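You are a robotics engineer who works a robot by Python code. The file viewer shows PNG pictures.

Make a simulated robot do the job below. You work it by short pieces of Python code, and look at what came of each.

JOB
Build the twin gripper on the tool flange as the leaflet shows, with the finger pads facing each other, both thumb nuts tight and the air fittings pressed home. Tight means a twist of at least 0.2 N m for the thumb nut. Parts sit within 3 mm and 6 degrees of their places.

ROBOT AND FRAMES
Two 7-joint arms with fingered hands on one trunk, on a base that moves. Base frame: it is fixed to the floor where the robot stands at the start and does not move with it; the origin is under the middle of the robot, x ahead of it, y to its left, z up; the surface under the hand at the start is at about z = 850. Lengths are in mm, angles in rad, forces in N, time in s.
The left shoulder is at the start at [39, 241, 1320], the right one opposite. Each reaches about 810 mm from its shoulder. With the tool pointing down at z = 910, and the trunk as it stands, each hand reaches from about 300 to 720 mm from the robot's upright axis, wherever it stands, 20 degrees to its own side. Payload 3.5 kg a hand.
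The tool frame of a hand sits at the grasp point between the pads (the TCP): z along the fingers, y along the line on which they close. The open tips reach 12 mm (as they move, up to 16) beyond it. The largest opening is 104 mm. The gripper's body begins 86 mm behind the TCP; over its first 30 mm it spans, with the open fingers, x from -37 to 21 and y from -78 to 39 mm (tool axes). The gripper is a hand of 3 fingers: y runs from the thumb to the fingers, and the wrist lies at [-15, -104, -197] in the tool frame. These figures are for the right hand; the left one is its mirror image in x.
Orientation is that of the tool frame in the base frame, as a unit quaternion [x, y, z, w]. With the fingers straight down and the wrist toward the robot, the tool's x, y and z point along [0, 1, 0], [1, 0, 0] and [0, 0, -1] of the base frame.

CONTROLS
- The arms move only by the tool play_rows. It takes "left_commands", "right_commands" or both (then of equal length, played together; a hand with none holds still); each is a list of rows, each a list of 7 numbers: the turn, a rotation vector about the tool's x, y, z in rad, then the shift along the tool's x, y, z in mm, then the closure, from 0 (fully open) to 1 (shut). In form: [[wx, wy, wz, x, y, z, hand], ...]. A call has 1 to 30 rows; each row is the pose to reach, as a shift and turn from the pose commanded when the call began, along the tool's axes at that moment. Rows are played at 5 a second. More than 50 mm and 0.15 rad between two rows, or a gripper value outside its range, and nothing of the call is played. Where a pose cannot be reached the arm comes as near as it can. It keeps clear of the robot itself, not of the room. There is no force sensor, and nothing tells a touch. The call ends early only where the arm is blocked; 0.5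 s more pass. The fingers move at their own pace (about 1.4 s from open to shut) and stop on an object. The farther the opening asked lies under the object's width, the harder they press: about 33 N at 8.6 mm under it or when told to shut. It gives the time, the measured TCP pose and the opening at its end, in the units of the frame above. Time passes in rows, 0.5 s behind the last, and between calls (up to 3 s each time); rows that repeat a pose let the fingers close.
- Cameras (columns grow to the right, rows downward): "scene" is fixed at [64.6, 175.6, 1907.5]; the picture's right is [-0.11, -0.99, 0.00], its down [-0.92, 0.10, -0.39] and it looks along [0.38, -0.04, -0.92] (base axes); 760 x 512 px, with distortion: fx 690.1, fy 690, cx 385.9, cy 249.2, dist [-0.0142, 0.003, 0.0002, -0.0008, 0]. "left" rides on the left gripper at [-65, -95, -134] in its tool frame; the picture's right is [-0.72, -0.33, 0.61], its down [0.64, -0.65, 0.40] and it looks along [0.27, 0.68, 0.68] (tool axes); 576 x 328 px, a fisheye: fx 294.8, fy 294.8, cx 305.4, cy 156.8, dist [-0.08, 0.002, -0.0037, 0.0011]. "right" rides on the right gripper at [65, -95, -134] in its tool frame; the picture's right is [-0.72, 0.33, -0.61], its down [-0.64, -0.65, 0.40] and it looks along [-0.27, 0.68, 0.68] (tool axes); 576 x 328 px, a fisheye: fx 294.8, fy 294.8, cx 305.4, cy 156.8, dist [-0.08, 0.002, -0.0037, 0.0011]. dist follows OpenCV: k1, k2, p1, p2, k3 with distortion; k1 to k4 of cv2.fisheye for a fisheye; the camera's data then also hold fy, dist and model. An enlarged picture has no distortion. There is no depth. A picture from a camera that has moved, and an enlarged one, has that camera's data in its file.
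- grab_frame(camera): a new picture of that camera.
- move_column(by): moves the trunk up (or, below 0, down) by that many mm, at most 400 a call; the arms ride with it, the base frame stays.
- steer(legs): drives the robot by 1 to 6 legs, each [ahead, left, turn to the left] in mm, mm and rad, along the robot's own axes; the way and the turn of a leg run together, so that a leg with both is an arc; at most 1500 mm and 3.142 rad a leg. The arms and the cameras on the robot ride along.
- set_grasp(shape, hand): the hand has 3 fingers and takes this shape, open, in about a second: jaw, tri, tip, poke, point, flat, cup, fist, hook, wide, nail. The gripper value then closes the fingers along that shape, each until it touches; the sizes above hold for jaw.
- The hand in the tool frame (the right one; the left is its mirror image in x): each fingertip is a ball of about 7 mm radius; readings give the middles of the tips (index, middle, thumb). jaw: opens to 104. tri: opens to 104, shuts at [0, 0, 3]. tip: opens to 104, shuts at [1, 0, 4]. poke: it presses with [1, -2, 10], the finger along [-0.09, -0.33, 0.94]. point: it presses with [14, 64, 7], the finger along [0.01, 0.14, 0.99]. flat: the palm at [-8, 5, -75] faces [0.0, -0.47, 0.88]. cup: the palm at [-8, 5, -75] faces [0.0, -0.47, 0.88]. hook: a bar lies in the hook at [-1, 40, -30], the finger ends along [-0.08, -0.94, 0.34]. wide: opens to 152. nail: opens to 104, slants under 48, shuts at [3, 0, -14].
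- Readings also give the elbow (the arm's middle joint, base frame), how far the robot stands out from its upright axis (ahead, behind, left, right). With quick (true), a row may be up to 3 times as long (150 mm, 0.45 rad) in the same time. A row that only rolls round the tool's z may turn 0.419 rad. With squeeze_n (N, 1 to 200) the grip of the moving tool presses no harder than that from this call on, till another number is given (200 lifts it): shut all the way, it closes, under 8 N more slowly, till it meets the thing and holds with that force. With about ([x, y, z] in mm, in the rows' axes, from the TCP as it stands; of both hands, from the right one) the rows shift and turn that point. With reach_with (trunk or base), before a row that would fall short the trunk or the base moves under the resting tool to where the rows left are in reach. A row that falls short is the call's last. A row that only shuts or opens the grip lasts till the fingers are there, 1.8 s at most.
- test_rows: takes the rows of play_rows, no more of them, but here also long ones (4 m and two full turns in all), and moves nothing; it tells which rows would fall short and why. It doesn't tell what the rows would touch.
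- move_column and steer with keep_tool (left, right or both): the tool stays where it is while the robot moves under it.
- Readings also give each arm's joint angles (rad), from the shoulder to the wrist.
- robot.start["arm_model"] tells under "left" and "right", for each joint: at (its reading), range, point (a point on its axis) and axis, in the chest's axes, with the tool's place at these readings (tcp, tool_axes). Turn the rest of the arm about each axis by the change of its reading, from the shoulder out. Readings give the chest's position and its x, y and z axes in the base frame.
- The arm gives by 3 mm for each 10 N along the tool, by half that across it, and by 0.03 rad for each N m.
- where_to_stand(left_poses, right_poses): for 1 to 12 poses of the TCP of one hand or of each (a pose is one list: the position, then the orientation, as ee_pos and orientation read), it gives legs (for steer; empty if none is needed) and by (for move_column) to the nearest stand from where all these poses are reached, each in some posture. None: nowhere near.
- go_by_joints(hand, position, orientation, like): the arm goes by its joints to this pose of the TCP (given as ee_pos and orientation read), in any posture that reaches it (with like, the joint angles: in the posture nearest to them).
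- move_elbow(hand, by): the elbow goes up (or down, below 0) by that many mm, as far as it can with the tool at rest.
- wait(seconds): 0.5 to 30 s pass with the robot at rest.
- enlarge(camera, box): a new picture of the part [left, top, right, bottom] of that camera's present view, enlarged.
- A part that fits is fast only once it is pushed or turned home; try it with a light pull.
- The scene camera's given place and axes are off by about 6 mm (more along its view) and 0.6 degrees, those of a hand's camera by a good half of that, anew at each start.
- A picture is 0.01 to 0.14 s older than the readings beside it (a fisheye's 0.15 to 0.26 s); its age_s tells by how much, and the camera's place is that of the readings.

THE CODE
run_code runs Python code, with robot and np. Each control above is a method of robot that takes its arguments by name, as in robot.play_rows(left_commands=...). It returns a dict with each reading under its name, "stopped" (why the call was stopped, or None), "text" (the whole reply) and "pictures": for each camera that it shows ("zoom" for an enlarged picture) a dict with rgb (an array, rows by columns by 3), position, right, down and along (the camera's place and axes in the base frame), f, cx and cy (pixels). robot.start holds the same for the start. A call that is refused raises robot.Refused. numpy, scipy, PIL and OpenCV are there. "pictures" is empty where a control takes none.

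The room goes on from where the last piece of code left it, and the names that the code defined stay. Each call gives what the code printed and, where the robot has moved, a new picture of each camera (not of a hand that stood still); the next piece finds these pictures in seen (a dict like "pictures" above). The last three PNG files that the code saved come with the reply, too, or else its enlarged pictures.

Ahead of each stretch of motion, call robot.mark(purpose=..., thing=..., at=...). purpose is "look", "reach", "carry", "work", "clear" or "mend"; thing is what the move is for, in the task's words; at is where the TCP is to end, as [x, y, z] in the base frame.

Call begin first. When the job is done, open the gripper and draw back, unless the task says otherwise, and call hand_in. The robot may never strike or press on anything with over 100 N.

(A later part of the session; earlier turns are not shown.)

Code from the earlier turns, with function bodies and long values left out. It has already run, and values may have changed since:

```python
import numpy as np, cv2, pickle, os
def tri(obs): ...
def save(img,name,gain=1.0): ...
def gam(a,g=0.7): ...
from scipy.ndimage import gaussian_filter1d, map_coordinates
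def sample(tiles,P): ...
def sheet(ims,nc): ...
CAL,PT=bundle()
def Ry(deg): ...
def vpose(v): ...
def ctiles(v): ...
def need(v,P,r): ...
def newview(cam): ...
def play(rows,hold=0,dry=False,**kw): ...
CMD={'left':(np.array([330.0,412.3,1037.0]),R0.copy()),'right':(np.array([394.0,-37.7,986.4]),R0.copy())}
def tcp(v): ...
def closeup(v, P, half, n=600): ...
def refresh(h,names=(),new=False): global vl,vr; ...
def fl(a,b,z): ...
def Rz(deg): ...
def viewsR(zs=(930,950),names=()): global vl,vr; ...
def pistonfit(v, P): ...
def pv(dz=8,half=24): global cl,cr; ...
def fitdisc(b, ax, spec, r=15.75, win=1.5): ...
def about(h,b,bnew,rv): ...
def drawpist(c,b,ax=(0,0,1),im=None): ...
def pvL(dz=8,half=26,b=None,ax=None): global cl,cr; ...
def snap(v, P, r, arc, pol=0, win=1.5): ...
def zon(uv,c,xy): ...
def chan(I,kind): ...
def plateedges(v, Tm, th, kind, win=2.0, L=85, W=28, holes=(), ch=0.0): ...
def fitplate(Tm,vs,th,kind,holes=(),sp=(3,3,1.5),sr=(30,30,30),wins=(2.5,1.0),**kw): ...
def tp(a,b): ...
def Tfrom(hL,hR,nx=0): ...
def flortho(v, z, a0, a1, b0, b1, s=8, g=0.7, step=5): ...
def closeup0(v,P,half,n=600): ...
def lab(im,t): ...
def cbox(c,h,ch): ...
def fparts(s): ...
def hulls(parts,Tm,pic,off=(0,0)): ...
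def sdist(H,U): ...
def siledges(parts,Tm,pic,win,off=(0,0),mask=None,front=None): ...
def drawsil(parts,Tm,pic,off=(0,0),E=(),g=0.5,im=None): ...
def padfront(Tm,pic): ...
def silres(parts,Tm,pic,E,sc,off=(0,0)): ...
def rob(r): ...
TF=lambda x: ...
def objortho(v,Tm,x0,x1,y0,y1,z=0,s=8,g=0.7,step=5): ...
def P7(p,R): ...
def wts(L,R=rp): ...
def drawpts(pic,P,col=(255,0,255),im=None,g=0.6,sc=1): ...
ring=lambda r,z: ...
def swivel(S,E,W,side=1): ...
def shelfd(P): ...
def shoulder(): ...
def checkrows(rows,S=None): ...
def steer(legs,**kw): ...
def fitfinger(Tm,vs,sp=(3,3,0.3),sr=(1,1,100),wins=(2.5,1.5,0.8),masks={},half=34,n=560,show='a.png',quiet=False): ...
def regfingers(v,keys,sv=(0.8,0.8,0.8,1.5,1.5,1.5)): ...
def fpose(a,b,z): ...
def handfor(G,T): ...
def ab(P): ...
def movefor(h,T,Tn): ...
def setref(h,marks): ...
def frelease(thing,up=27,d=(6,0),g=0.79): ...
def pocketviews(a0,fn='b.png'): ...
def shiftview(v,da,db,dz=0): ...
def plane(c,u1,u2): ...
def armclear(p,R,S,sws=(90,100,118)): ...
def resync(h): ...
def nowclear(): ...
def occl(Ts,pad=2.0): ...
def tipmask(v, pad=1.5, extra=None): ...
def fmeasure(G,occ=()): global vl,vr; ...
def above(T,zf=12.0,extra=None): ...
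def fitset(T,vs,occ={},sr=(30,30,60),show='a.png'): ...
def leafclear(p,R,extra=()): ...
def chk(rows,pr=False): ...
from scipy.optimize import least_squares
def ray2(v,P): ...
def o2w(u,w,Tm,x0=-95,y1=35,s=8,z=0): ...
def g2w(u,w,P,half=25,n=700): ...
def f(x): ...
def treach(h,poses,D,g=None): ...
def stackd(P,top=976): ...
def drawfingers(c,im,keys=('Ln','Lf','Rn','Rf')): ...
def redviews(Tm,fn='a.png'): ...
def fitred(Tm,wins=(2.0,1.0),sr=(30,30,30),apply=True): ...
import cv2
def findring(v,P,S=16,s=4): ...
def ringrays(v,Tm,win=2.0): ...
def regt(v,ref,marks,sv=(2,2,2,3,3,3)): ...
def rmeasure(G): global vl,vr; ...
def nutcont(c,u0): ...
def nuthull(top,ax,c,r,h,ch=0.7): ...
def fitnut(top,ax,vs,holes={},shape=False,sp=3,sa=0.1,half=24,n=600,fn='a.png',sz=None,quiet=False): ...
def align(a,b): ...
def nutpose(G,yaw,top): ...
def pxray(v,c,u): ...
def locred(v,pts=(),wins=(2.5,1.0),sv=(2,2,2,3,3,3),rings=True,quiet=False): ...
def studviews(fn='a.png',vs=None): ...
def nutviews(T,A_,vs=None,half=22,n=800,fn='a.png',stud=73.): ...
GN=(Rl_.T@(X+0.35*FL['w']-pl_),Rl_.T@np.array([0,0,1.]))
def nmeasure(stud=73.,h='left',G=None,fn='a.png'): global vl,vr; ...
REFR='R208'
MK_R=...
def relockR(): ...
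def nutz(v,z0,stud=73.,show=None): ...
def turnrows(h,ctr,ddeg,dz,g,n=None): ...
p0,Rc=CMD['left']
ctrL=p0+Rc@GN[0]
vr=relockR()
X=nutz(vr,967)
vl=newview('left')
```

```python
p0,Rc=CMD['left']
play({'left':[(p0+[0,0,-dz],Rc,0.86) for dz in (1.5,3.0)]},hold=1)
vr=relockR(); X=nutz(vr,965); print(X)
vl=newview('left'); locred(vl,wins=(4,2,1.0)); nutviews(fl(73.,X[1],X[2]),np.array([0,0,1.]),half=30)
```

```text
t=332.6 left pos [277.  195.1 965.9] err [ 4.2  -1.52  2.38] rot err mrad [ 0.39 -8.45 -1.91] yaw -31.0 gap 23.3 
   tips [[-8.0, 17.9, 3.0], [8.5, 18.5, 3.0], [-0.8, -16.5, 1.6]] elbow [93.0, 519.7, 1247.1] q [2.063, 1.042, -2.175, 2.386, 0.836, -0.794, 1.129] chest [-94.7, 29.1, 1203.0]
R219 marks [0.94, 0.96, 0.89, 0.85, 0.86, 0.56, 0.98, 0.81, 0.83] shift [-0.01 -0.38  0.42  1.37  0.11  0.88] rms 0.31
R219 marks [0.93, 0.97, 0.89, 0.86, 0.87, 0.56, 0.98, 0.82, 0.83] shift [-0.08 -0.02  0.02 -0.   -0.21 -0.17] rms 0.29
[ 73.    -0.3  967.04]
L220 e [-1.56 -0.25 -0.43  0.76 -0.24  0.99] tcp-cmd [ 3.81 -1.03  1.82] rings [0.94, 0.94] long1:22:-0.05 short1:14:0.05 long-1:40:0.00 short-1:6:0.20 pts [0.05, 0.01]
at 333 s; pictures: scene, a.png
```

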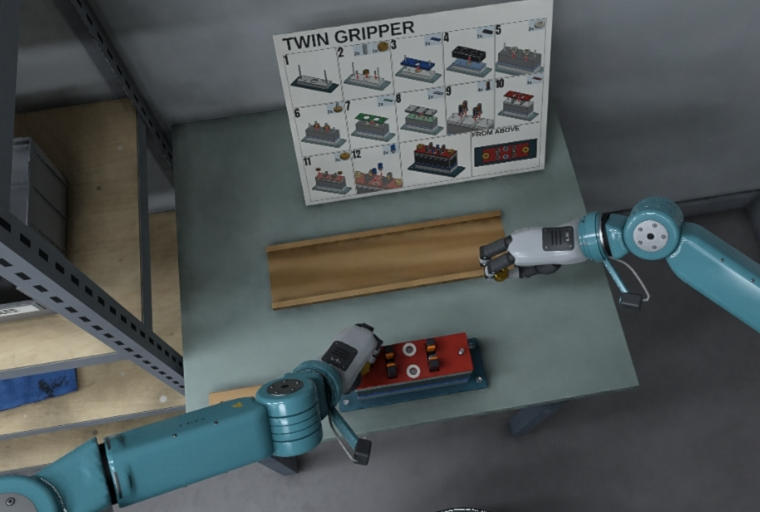

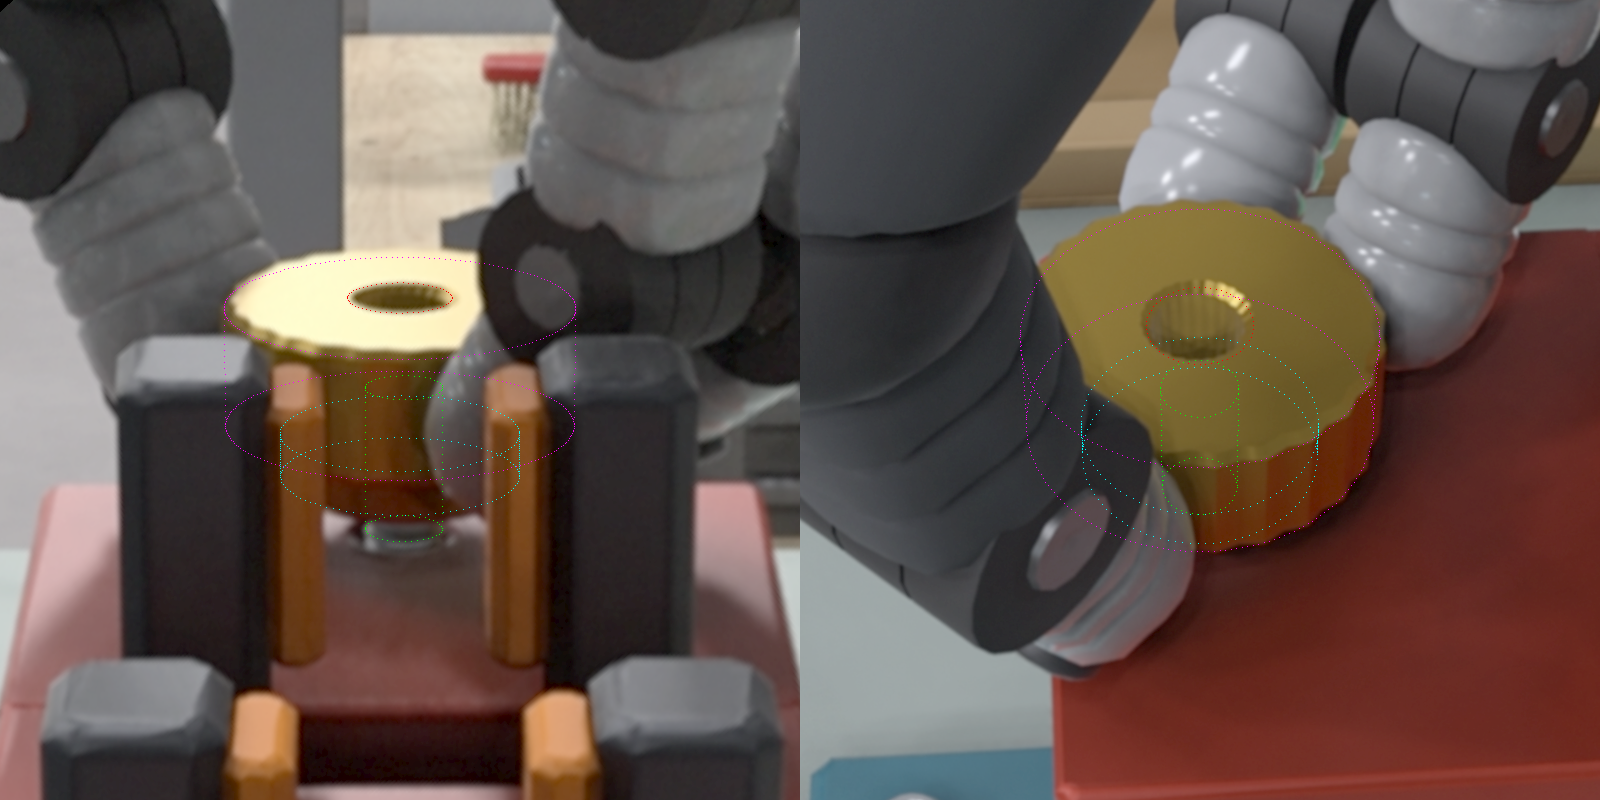

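```python
c1=closeup(vr,fl(60.,10.,985.),50,900); c2=closeup(vl,fl(66.,10.,985.),55,900)
save(sheet([gam(c1['rgb'],0.6),gam(c2['rgb'],0.6)],2),'a.png'); pl_,Rl_=tcp(vl); print(ab(pl_),Rl_.T@(fl(73.,0,967.)-pl_))
```

```text
[ 74.    -1.79 965.35] [ 0.14  2.12 -1.54]
at 333 s; pictures: a.png
```

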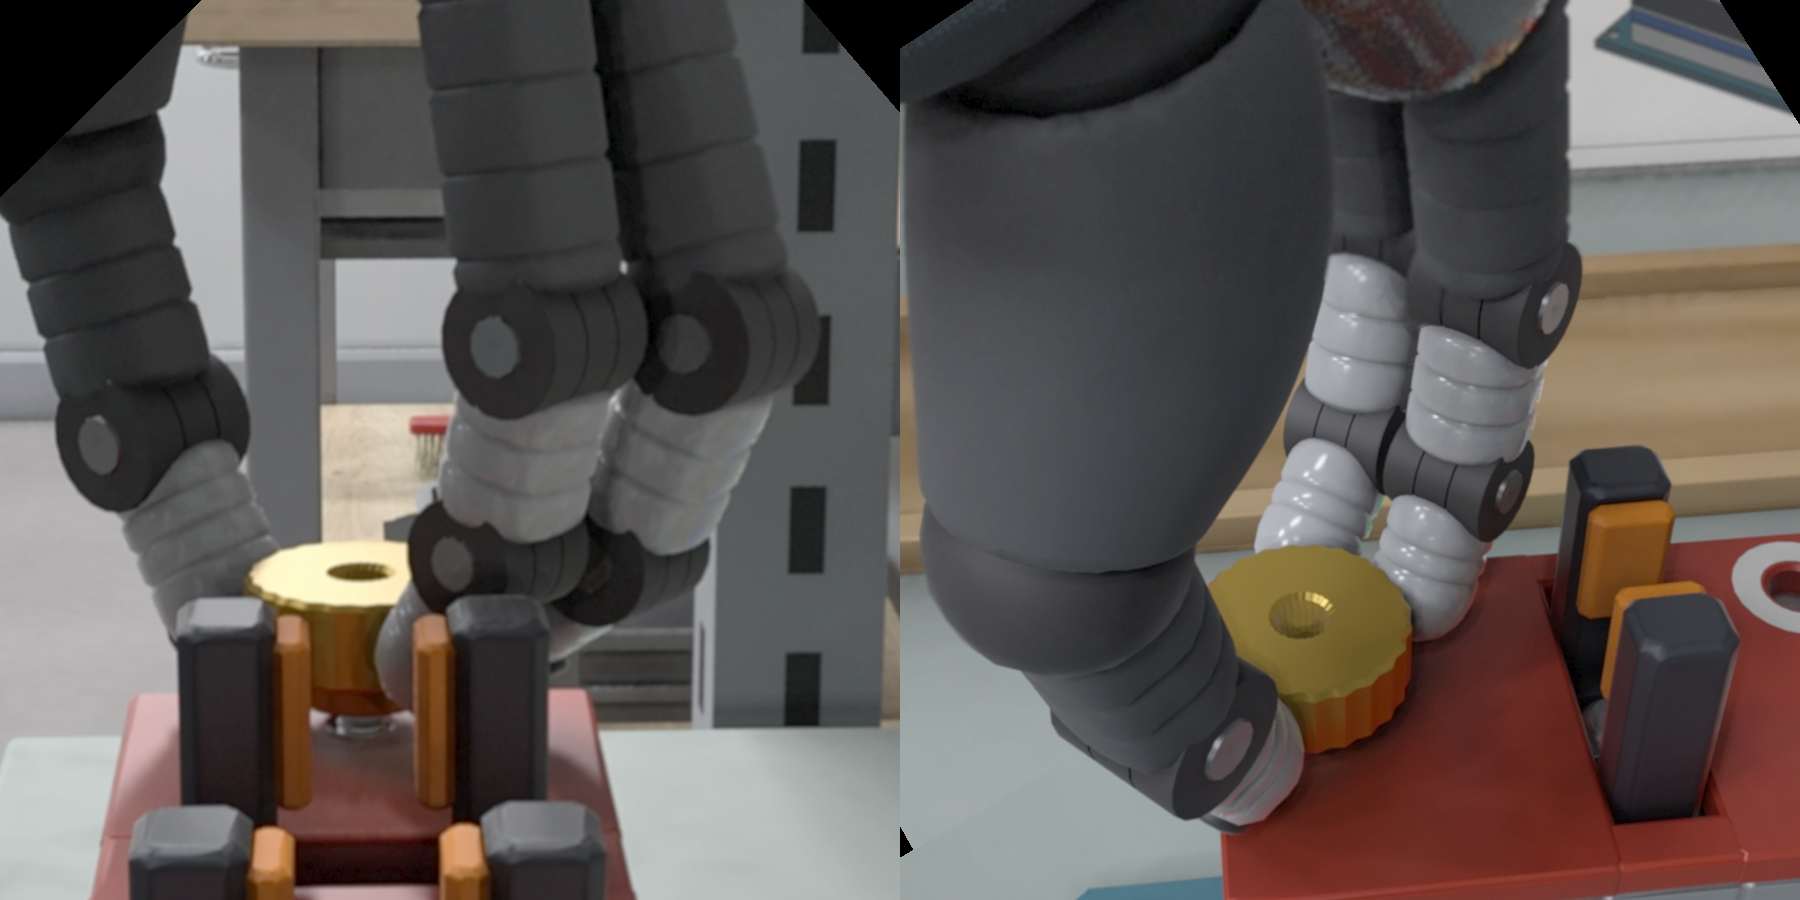

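```python
for nm,a_,b_ in (('DIP',(452,563),(1507-900,490)),('PIP',(495,346),(1552-900,308))):
    X,res=tri([(a_,c1),(b_,c2)]); print(nm,ab(X),res,Rl_.T@(X-pl_))
# thumb IP cap from the left view alone (it lies at tool x = -8.5)
pos,Rc_=vpose(vl); d=Rc_@pxray(vl,c2,(1228-900,748)); o=Rl_.T@(pos-pl_); dd=Rl_.T@d; print('IP',o+dd*(-10-o[0])/dd[0])
pos,Rc_=vpose(vr); d=Rc_@pxray(vr,c1,(98,445)); o=Rl_.T@(pos-pl_); dd=Rl_.T@d; print('IP',o+dd*(-10-o[0])/dd[0])
```

```text
DIP [ 45.84   9.95 976.35] [0.27 0.27] [-16.96  26.06  -9.19]
PIP [  41.35   14.15 1001.06] [0.09 0.09] [-18.91  33.39 -33.51]
IP [-10.   -29.16 -18.13]
IP [-10.   -27.74 -16.17]
at 333 s; pictures: none, as the robot has not moved
```

```python
def gpose(ctr,z,yaw,off=1.3):
    R=Ry(yaw); return np.r_[ctr[:2],z]-R@[0,off,0],R
EASE=np.array([0.16,0.40,0.64,0.86,1.0])
def backrows(h,ctr,z,y1,y0,go_=0.68):
    p,R=gpose(ctr,z,y1)
    return [(CMD[h][0],CMD[h][1],go_)]+[gpose(ctr,z,y1+(y0-y1)*t)+(go_,) for t in EASE]
def fwdrows(ctr,z,y0,y1,dz,gc=0.86):
    return [gpose(ctr,z,y0)+(gc,)]+[gpose(ctr,z+dz*t,y0+(y1-y0)*t)+(gc,) for t in EASE]
CL=fl(73.,0,0.)-[3.8,-0.9,0]
p0,Rc=CMD['left']
rows=[(p0+[0,0,1.5],Rc,0.68),(p0+[0,0,2.8],Rc,0.68),gpose(CL,967.1,-29)+(0.68,)]+[gpose(CL,967.1,-29+75*t)+(0.68,) for t in EASE]
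r=play({'left':rows},dry=True)
try: r=play({'left':rows},hold=1)
except robot.Refused as e: print('refused',e)
vr=relockR(); X=nutz(vr,966); print(X)
vl=newview('left'); locred(vl,wins=(4,2,1.0)); nutviews(fl(73.,X[1],X[2]),np.array([0,0,1.]),half=45)
```

```text
8 rows: every row is in reach
t=334.9 left pos [277.6 192.9 966.3] err [ 3.85 -1.76 -0.8 ] rot err mrad [ 2.96 -3.35 -0.87] yaw 46.0 gap 33.1 
   tips [[-8.4, 23.9, 3.7], [9.4, 23.5, 3.2], [-0.7, -24.3, 3.1]] elbow [197.1, 393.8, 1247.5] q [1.876, 0.515, -1.925, 2.225, 1.152, -1.792, 2.51] chest [-97.0, 29.3, 1209.8]
R221 marks [0.92, 0.97, 0.97, 0.75, 0.82, 0.68, 0.97, 0.71, 0.82] shift [ 0.4   0.36 -0.67 -0.24  0.9  -1.88] rms 0.53
R221 marks [0.93, 0.97, 0.97, 0.75, 0.82, 0.68, 0.98, 0.7, 0.82] shift [ 0.04  0.04 -0.06  0.11  0.14  0.12] rms 0.52
[ 73.    -0.25 966.97]
L222 e [ 0.09 -0.09  0.21  1.55 -0.66  2.47] tcp-cmd [ 3.89 -1.61 -2.33] rings [1.0, 0.98] long1:33:0.00 short1:9:0.10 long-1:33:0.10 short-1:3:0.45 pts [0.1, 0.05]
at 335 s; pictures: scene, left, a.png
```

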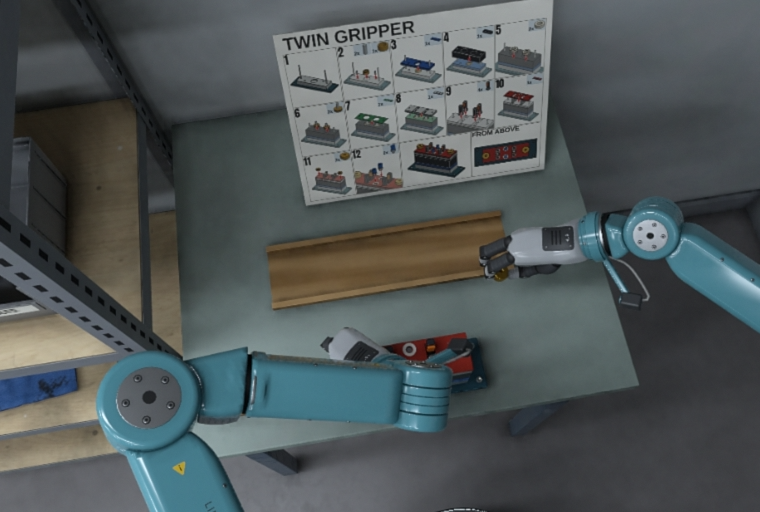

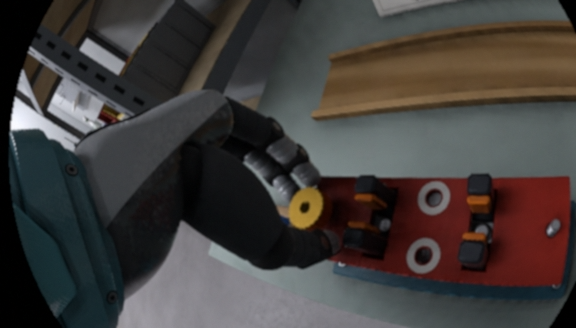

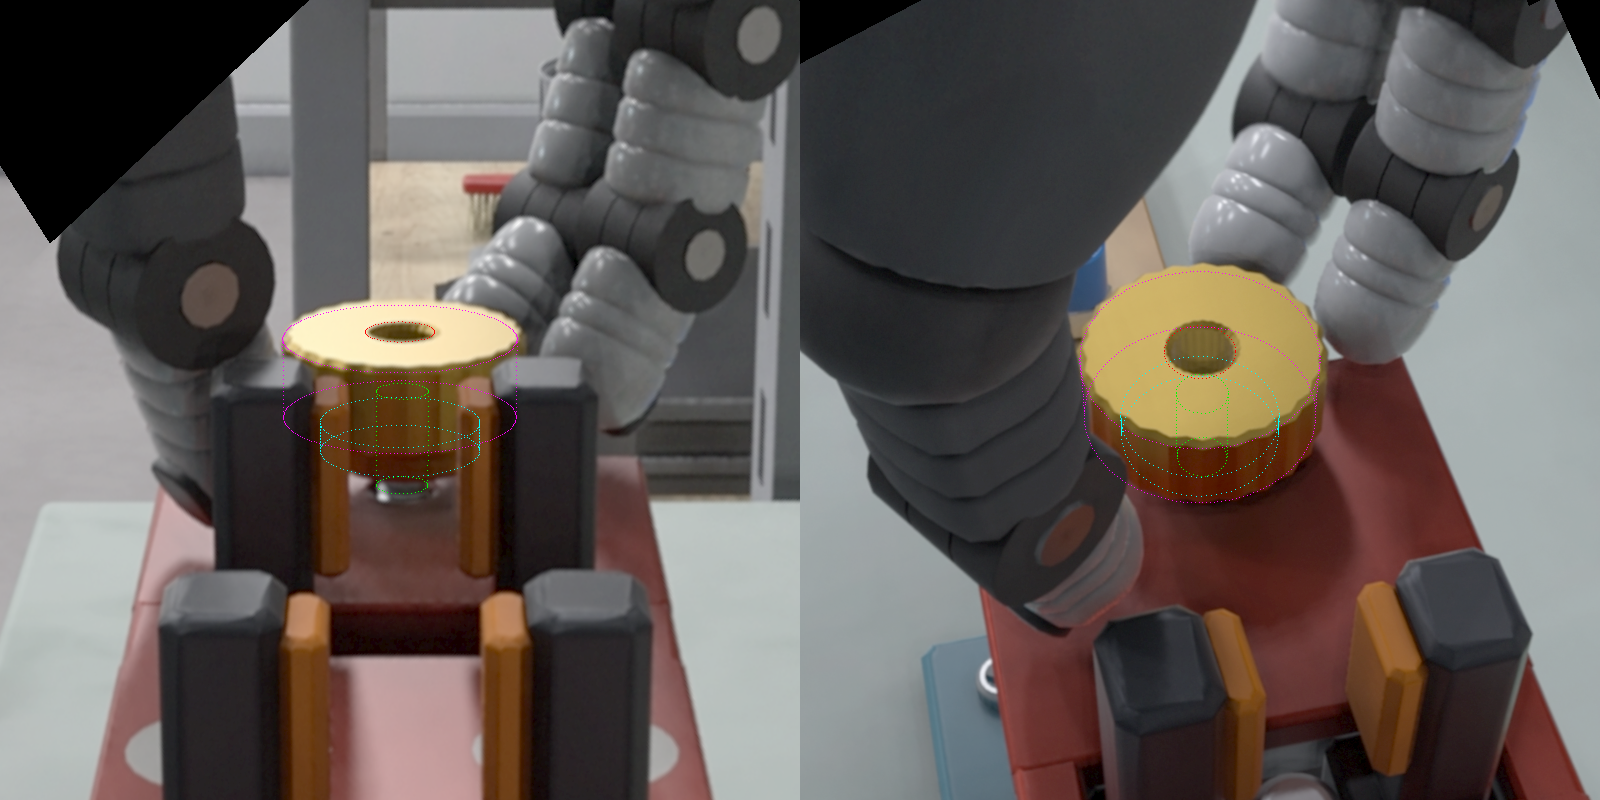

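```python
CL=CL+[0,0.4,0]
z=967.4
rows=fwdrows(CL,z,46,-38,-1.0)
r=play({'left':rows},hold=1,squeeze_n=12)
vr=relockR(); X=nutz(vr,966); print(X)
vl=newview('left'); locred(vl,wins=(4,2,1.0)); nutviews(fl(73.,X[1],X[2]),np.array([0,0,1.]),half=45)
```

```text
t=337.5 left pos [279.1 196.2 965.3] err [ 5.47 -0.59 -1.1 ] rot err mrad [ 1.75 -3.6  -2.65] yaw -38.0 gap 18.3 
   tips [[-9.6, 16.1, 4.9], [8.9, 16.8, 3.6], [-1.2, -17.4, 2.9]] elbow [97.7, 513.5, 1251.7] q [2.042, 1.023, -2.147, 2.325, 0.995, -0.759, 0.887] chest [-96.6, 29.0, 1209.5]
R223 marks [0.93, 0.97, 0.91, 0.86, 0.81, 0.59, 0.99, 0.81, 0.76] shift [-0.19 -0.32  0.55 -0.22 -1.09  0.32] rms 0.35
R223 marks [0.94, 0.97, 0.91, 0.87, 0.81, 0.59, 0.98, 0.81, 0.76] shift [-0.07 -0.02  0.02 -0.04 -0.2  -0.17] rms 0.35
[ 73.    -0.4  966.76]
L224 e [-1.35 -0.88 -0.47  0.42  0.19 -1.38] tcp-cmd [ 3.68 -0.7  -1.11] rings [0.99, 0.96] long1:22:-0.07 short1:14:0.00 long-1:40:0.05 short-1:4:-0.02 pts [0.07, 0.02]
at 337 s; pictures: scene, left, a.png
```

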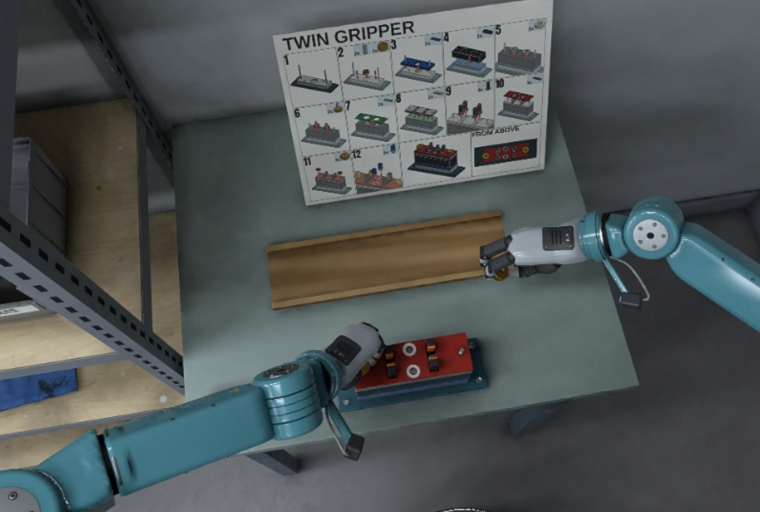

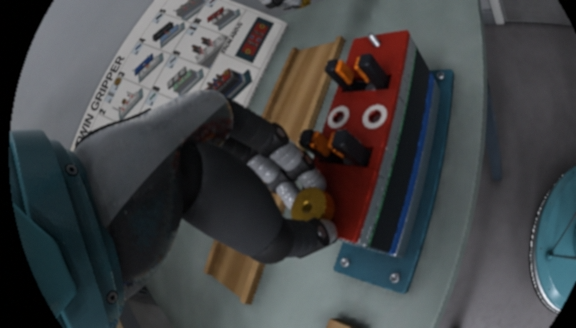

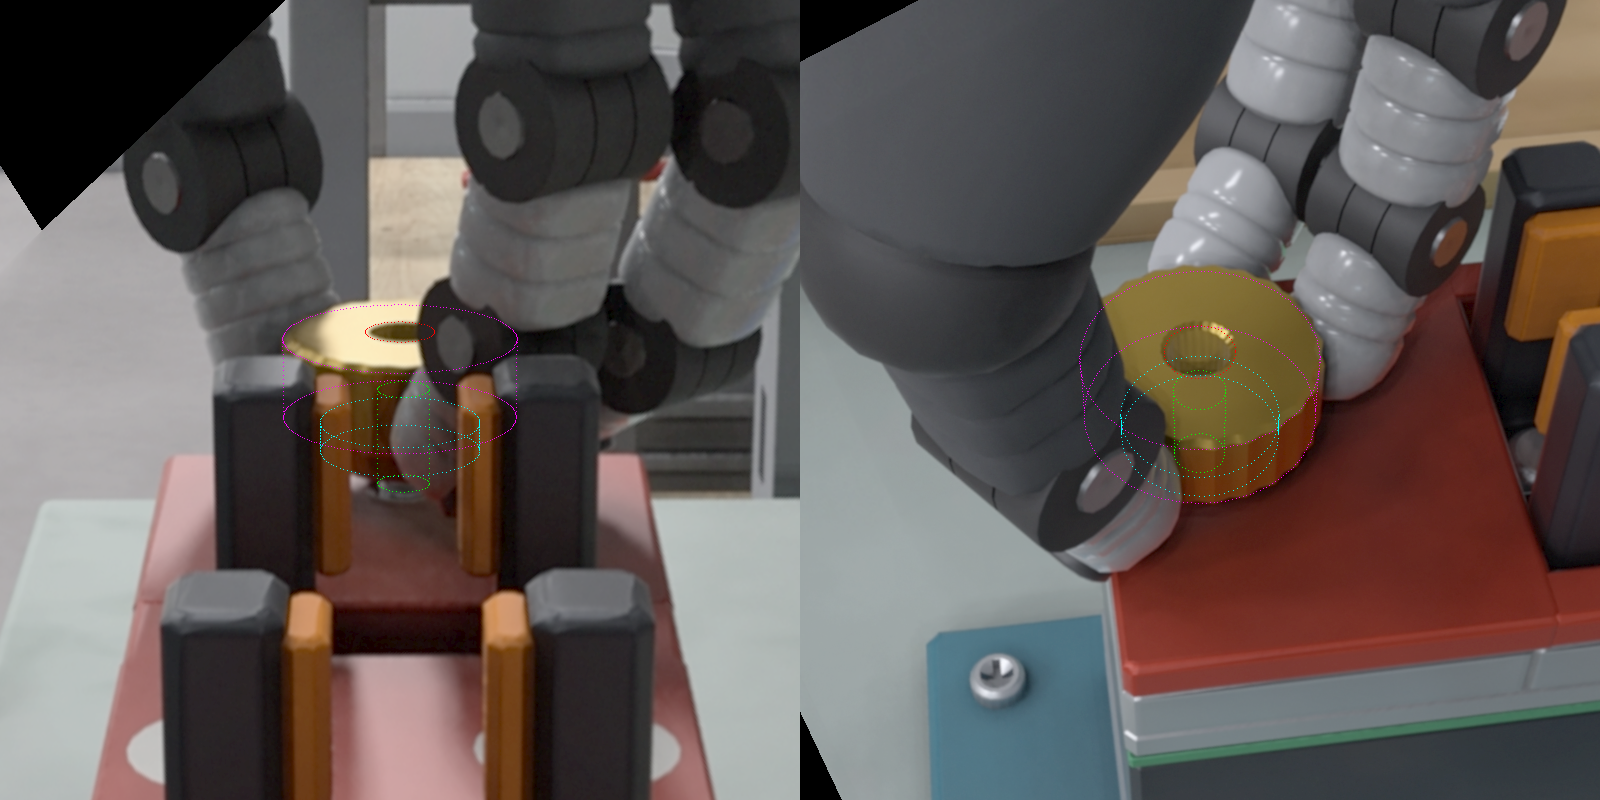

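```python
NUT={'left':dict(c=CL,y0=46,y1=-38,z=966.8,n=1)}
def cycle(h,gc=0.86,dz=-0.235,end_open=False):
    N_=NUT[h]; c,y0,y1,z=N_['c'],N_['y0'],N_['y1'],N_['z']; rows=[]
    if N_.get('open') is not True:
        rows+=[gpose(c,z,y1)+(0.68,)]+[gpose(c,z,y1+(y0-y1)*t)+(0.68,) for t in EASE]
    rows+=fwdrows(c,z,y0,y1,dz,gc); N_['z']=z=z+dz; N_['n']+=1; N_['open']=end_open
    if end_open: rows+=[gpose(c,z,y1)+(0.68,)]+[gpose(c,z,y1+(y0-y1)*t)+(0.68,) for t in EASE]
    return rows
def strokes(h,k,sq=10):
    while k>0:
        m=min(2,k); k-=m; rows=[]
        for i in range(m): rows+=cycle(h,end_open=(k==0 and i==m-1))
        r=play({h:rows},squeeze_n=sq)
        if r['stopped']: print('STOPPED',r['stopped']); break
strokes('left',4)
vr=relockR(); X=nutz(vr,966); print(X,NUT)
vl=newview('left'); locred(vl,wins=(4,2,1.0)); nutviews(fl(73.,X[1],X[2]),np.array([0,0,1.]),half=45)
```

```text
t=346.2 left pos [279.5 195.8 965.5] err [ 5.87 -0.99 -0.83] rot err mrad [ 4.43 -4.52 -2.65] yaw -38.0 gap 20.2 
   tips [[-9.4, 16.8, 3.3], [8.9, 16.8, 3.6], [-1.3, -18.6, 3.0]] elbow [98.5, 513.3, 1255.6] q [2.059, 1.012, -2.164, 2.323, 0.991, -0.752, 0.897] chest [-96.7, 29.0, 1209.6]
t=357.1 left pos [279.7 195.3 965.3] err [ 5.95  0.24 -0.56] rot err mrad [ 2.21 -5.21  3.59] yaw 46.0 gap 32.2 
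   tips [[-9.3, 24.8, 4.3], [7.9, 24.7, 3.6], [-0.6, -23.9, 3.1]] elbow [197.9, 400.3, 1242.0] q [1.864, 0.527, -1.908, 2.231, 1.143, -1.808, 2.505] chest [-95.5, 30.7, 1207.6]
R225 marks [0.92, 0.97, 0.96, 0.78, 0.8, 0.62, 0.98, 0.71, 0.81] shift [-0.09  0.15 -0.39 -1.14  0.36  0.39] rms 0.44
R225 marks [0.93, 0.97, 0.97, 0.78, 0.8, 0.61, 0.98, 0.71, 0.81] shift [-0.02  0.02  0.01 -0.05 -0.03 -0.05] rms 0.43
[ 73.    -0.25 965.76] {'left': {'c': array([274.65, 195.99,   0.  ]), 'y0': 46, 'y1': -38, 'z': 965.8599999999999, 'n': 5, 'open': True}}
L226 e [-0.76 -1.32  0.36  0.85  0.27 -0.87] tcp-cmd [ 4.33 -0.94 -1.23] rings [1.0, 1.0] long1:33:0.00 long-1:33:0.05 short-1:4:-0.25 pts [0.12, 0.02]
at 357 s; pictures: scene, left, a.png
```

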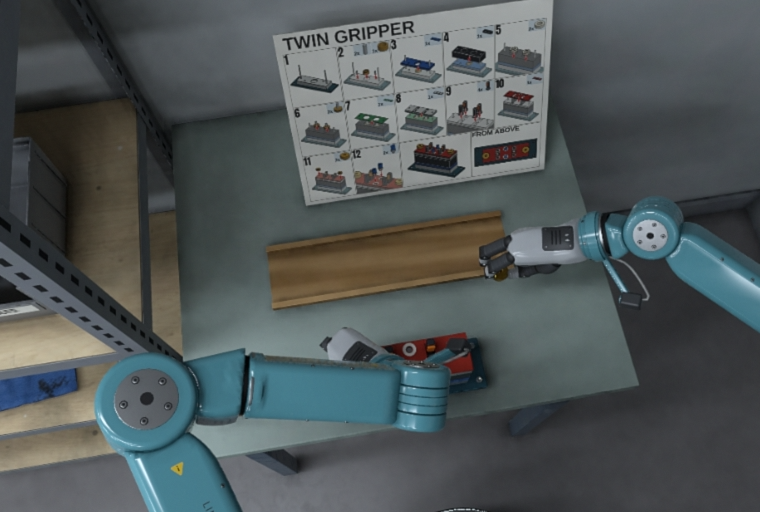

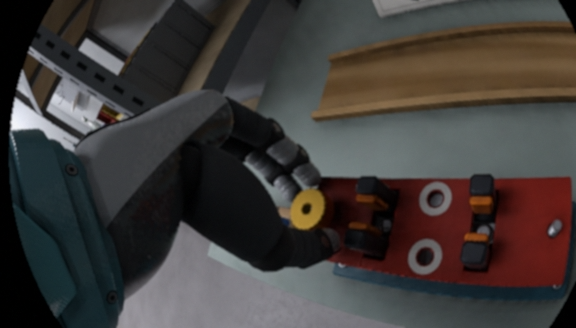

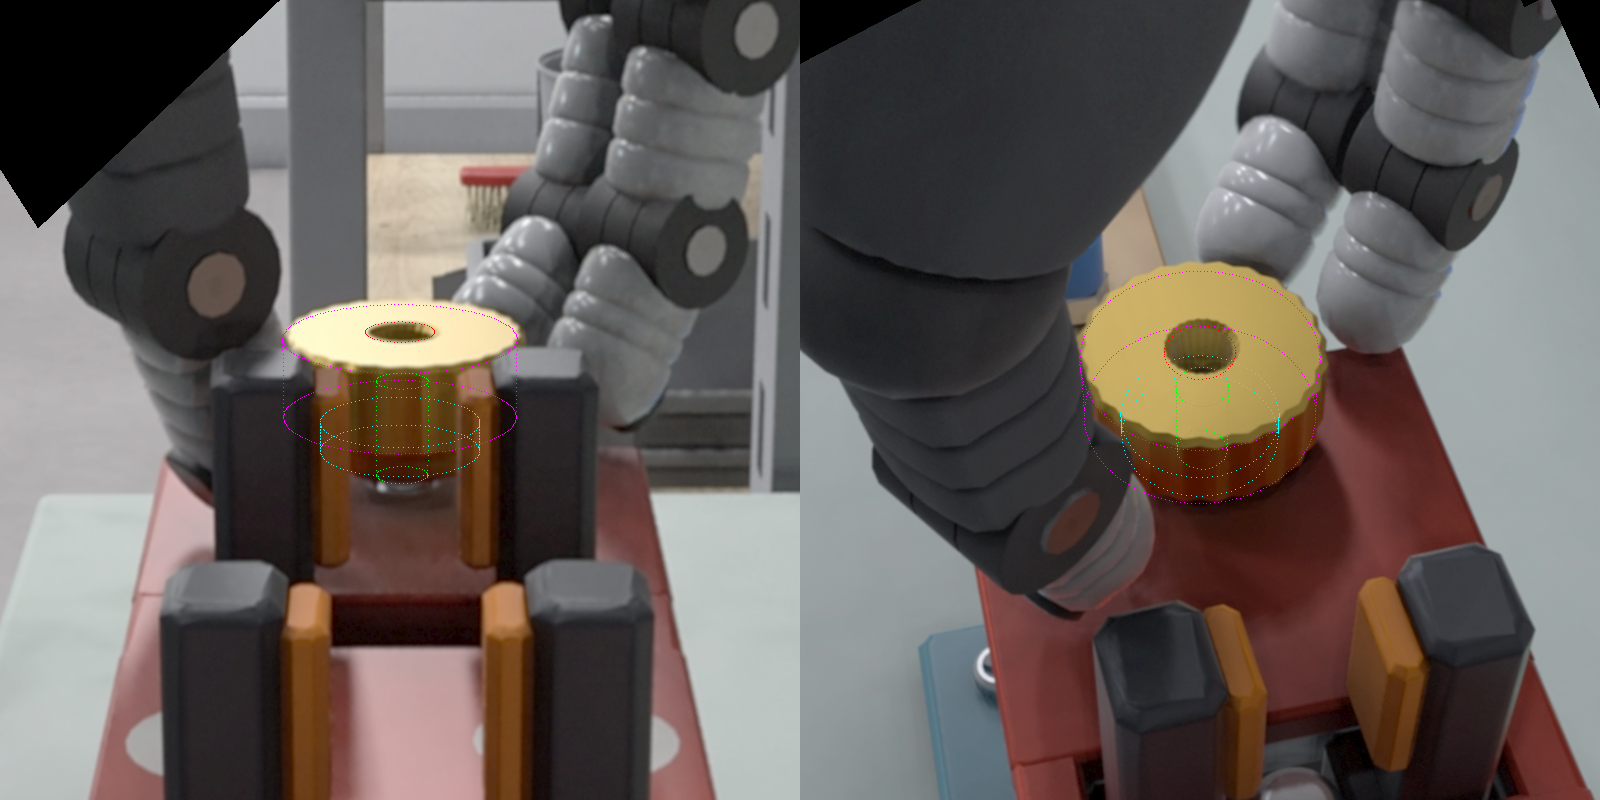

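```python
strokes('left',8)
vr=relockR(); X=nutz(vr,964); print(X,NUT)
vl=newview('left'); locred(vl,wins=(4,2,1.0)); nutviews(fl(73.,X[1],X[2]),np.array([0,0,1.]),half=30)
```

```text
t=363.9 left pos [279.3 195.8 964.3] err [ 5.67 -0.99 -1.09] rot err mrad [ 3.55 -2.72 -2.65] yaw -38.0 gap 19.8 
   tips [[-8.5, 17.1, 3.9], [9.6, 16.6, 4.3], [-0.7, -17.2, 3.1]] elbow [100.2, 511.2, 1255.8] q [2.053, 1.016, -2.164, 2.323, 0.983, -0.752, 0.901] chest [-96.2, 29.8, 1209.4]
t=373.2 left pos [278.  195.3 964.2] err [ 4.37 -1.49 -0.72] rot err mrad [-0.04 -4.47  1.83] yaw -38.0 gap 20.4 
   tips [[-8.5, 17.1, 3.9], [10.2, 17.1, 2.5], [-0.7, -17.2, 3.1]] elbow [98.7, 511.3, 1254.2] q [2.039, 1.011, -2.169, 2.318, 0.963, -0.744, 0.915] chest [-97.6, 28.5, 1213.6]
t=382.4 left pos [278.1 196.1 962.9] err [ 4.47 -0.69 -1.55] rot err mrad [ 6.18 -8.11 -0.85] yaw -38.0 gap 20.3 
   tips [[-8.5, 17.1, 3.9], [8.8, 16.5, 3.9], [-0.7, -17.2, 3.1]] elbow [98.5, 512.0, 1253.3] q [2.056, 1.016, -2.162, 2.328, 0.979, -0.757, 0.904] chest [-97.0, 29.5, 1208.2]
t=393.5 left pos [279.4 194.9 961.6] err [ 5.65 -0.16 -2.38] rot err mrad [ 2.21 -5.21  3.59] yaw 46.0 gap 32.9 
   tips [[-8.3, 23.5, 3.9], [7.6, 23.9, 4.4], [0.8, -25.0, 3.4]] elbow [200.5, 398.4, 1239.3] q [1.833, 0.527, -1.901, 2.222, 1.119, -1.815, 2.501] chest [-95.5, 29.9, 1212.1]
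R227 marks [0.92, 0.97, 0.97, 0.69, 0.78, 0.59, 0.98, 0.62, 0.78] shift [-0.18  0.06 -0.12  1.13  1.01  1.26] rms 0.46
R227 marks [0.92, 0.97, 0.97, 0.68, 0.78, 0.59, 0.98, 0.62, 0.78] shift [ 0.03 -0.01  0.    0.06  0.08  0.08] rms 0.48
[ 73.   -0.4 964.1] {'left': {'c': array([274.65, 195.99,   0.  ]), 'y0': 46, 'y1': -38, 'z': 963.9799999999998, 'n': 13, 'open': True}}
L228 e [-2.93 -1.44  1.65  9.47  0.75  0.19] tcp-cmd [ 3.29 -1.61  0.19] rings [0.89, 0.69] long1:33:0.10 long-1:33:0.15 short-1:5:-0.15 pts [0.22, 0.07]
at 394 s; pictures: scene, a.png
```

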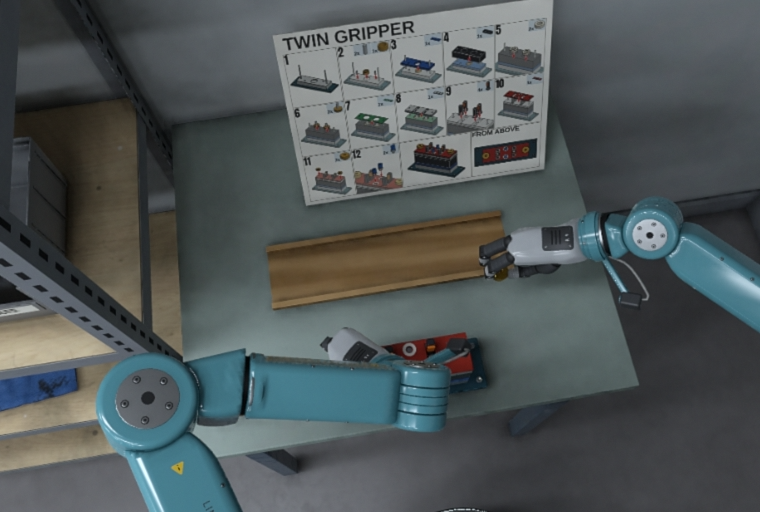

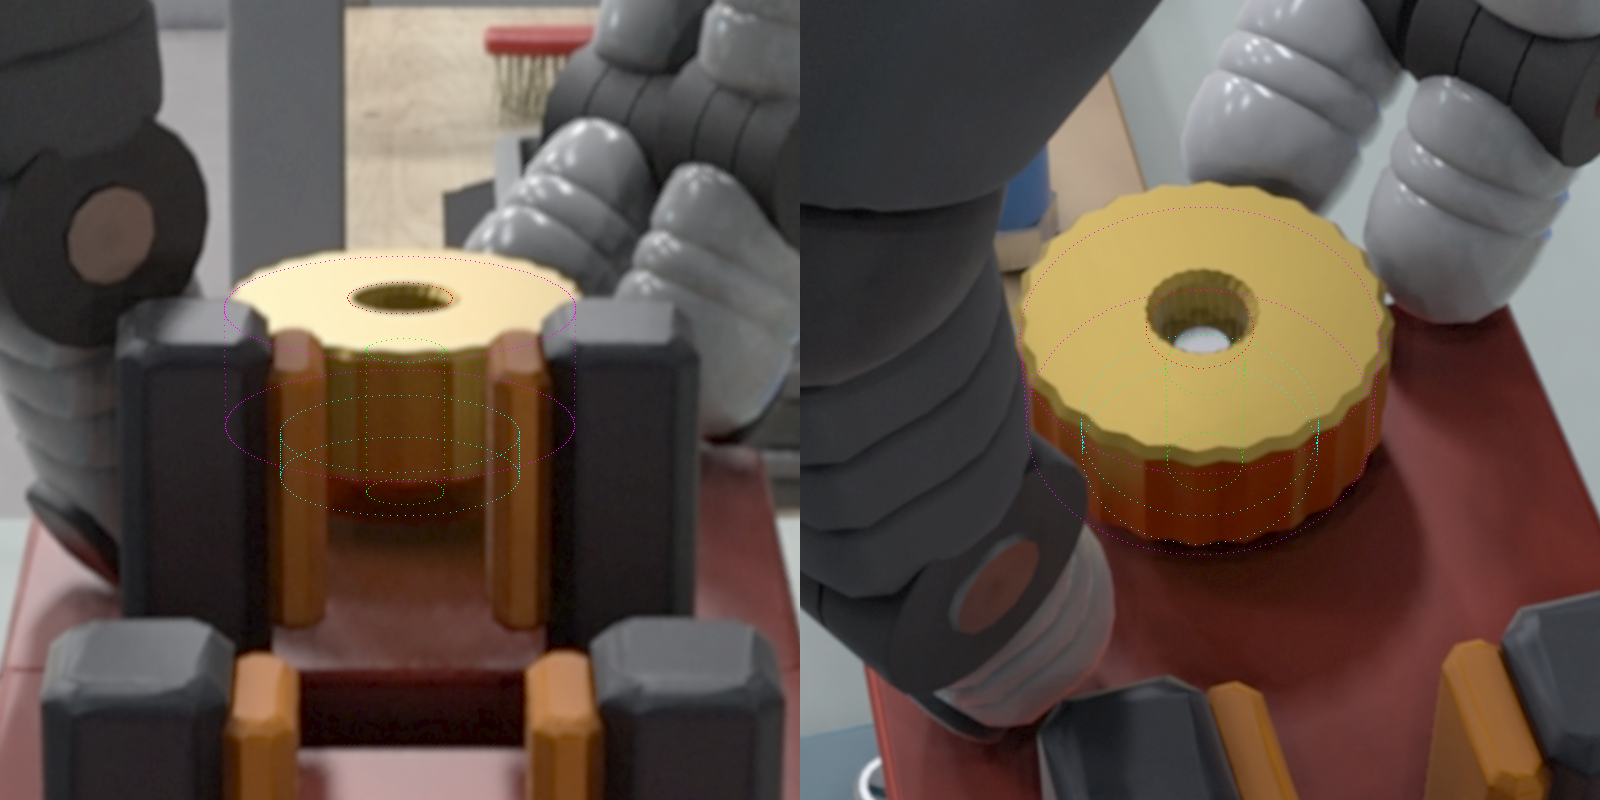

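```python
def knurl(v,ztop,stud=73.,fn=None,N=None):
    P=fl(stud,0,ztop); need(v,P,16); pos,_=vpose(v); a0=np.arctan2(*(P-pos)[1::-1])
    an=np.radians(np.arange(0,360,0.5)); rr=np.arange(11,16,0.05); best=None
    def ring_(P): return sample(ctiles(v),P+np.stack([np.cos(an)[:,None]*rr,np.sin(an)[:,None]*rr,np.zeros((len(an),len(rr)))],-1))
    I=ring_(P); y=(I[...,1]-I[...,2])/(I[...,1]+5); g=-gaussian_filter1d(y,3,axis=1,order=1,mode='nearest'); e=rr[g.argmax(1)]; w=g.max(1)
    m=(np.cos(an-a0)>-0.1)&(w>0.5*np.percentile(w,70)); B=np.c_[np.ones_like(an),np.cos(an),np.sin(an)]; out={}
    for n_t in ([N] if N else range(20,31)):
        A_=np.c_[B,np.cos(n_t*an),np.sin(n_t*an)]; q=least_squares(lambda x:(A_@x-e)[m],[13.2,0,0,0,0],loss='cauchy',f_scale=0.15); out[n_t]=(np.hypot(*q.x[3:]),np.degrees(np.arctan2(q.x[4],q.x[3]))/n_t%(360/n_t),q.x[:3])
    n_t=max(out,key=lambda k:out[k][0]); amp,ph,c=out[n_t]
    if fn: save(np.clip(I.transpose(1,0,2),0,255).astype(np.uint8).repeat(2,1).repeat(2,0),fn,1.4)
    print('knurl n',n_t,'amp %.2f'%amp,'phase %.1f'%ph,'fit',c.round(2),'used',m.sum()); return ph
ph0=knurl(vl,964.1,fn='b.png')
rows=cycle('left',gc=0.92); r=play({'left':rows},hold=1,squeeze_n=22)
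vl=newview('left'); locred(vl,wins=(4,2,1.0)); ph1=knurl(vl,963.9,fn='c.png')
vr=relockR(); X=nutz(vr,964); print(X); nutviews(fl(73.,X[1],X[2]),np.array([0,0,1.]),half=30)
```

```text
knurl n 26 amp 0.20 phase 8.5 fit [13.51 -0.02  1.46] used 317
t=395.7 left pos [280.1 196.3 962.6] err [ 6.47 -0.49 -1.14] rot err mrad [-0.92 -2.68 -2.65] yaw -38.0 gap 18.2 
   tips [[-9.8, 15.5, 4.0], [9.6, 16.5, 2.9], [-0.9, -16.1, 3.7]] elbow [99.3, 510.8, 1254.9] q [2.073, 1.009, -2.19, 2.323, 0.981, -0.737, 0.911] chest [-96.4, 29.7, 1207.7]
L229 e [-0.6   0.11 -1.43 -0.84 -0.45  3.86] tcp-cmd [ 3.78 -0.5  -1.94] rings [1.0, 1.0] long1:23:-0.15 short1:14:0.05 long-1:40:-0.05 short-1:4:0.00 pts [0.02, 0.01]
knurl n 23 amp 0.17 phase 13.0 fit [13.45 -0.33  0.17] used 310
R230 marks [0.93, 0.97, 0.9, 0.83, 0.79, 0.56, 0.98, 0.76, 0.73] shift [ 0.13  0.27  0.3   0.23 -1.02 -1.19] rms 0.36
R230 marks [0.94, 0.97, 0.9, 0.83, 0.78, 0.56, 0.98, 0.76, 0.73] shift [-0.02  0.02  0.08 -0.25 -0.04 -0.06] rms 0.34
[ 73.    -0.45 963.92]
at 396 s; pictures: scene, left, b.png, c.png, a.png
```

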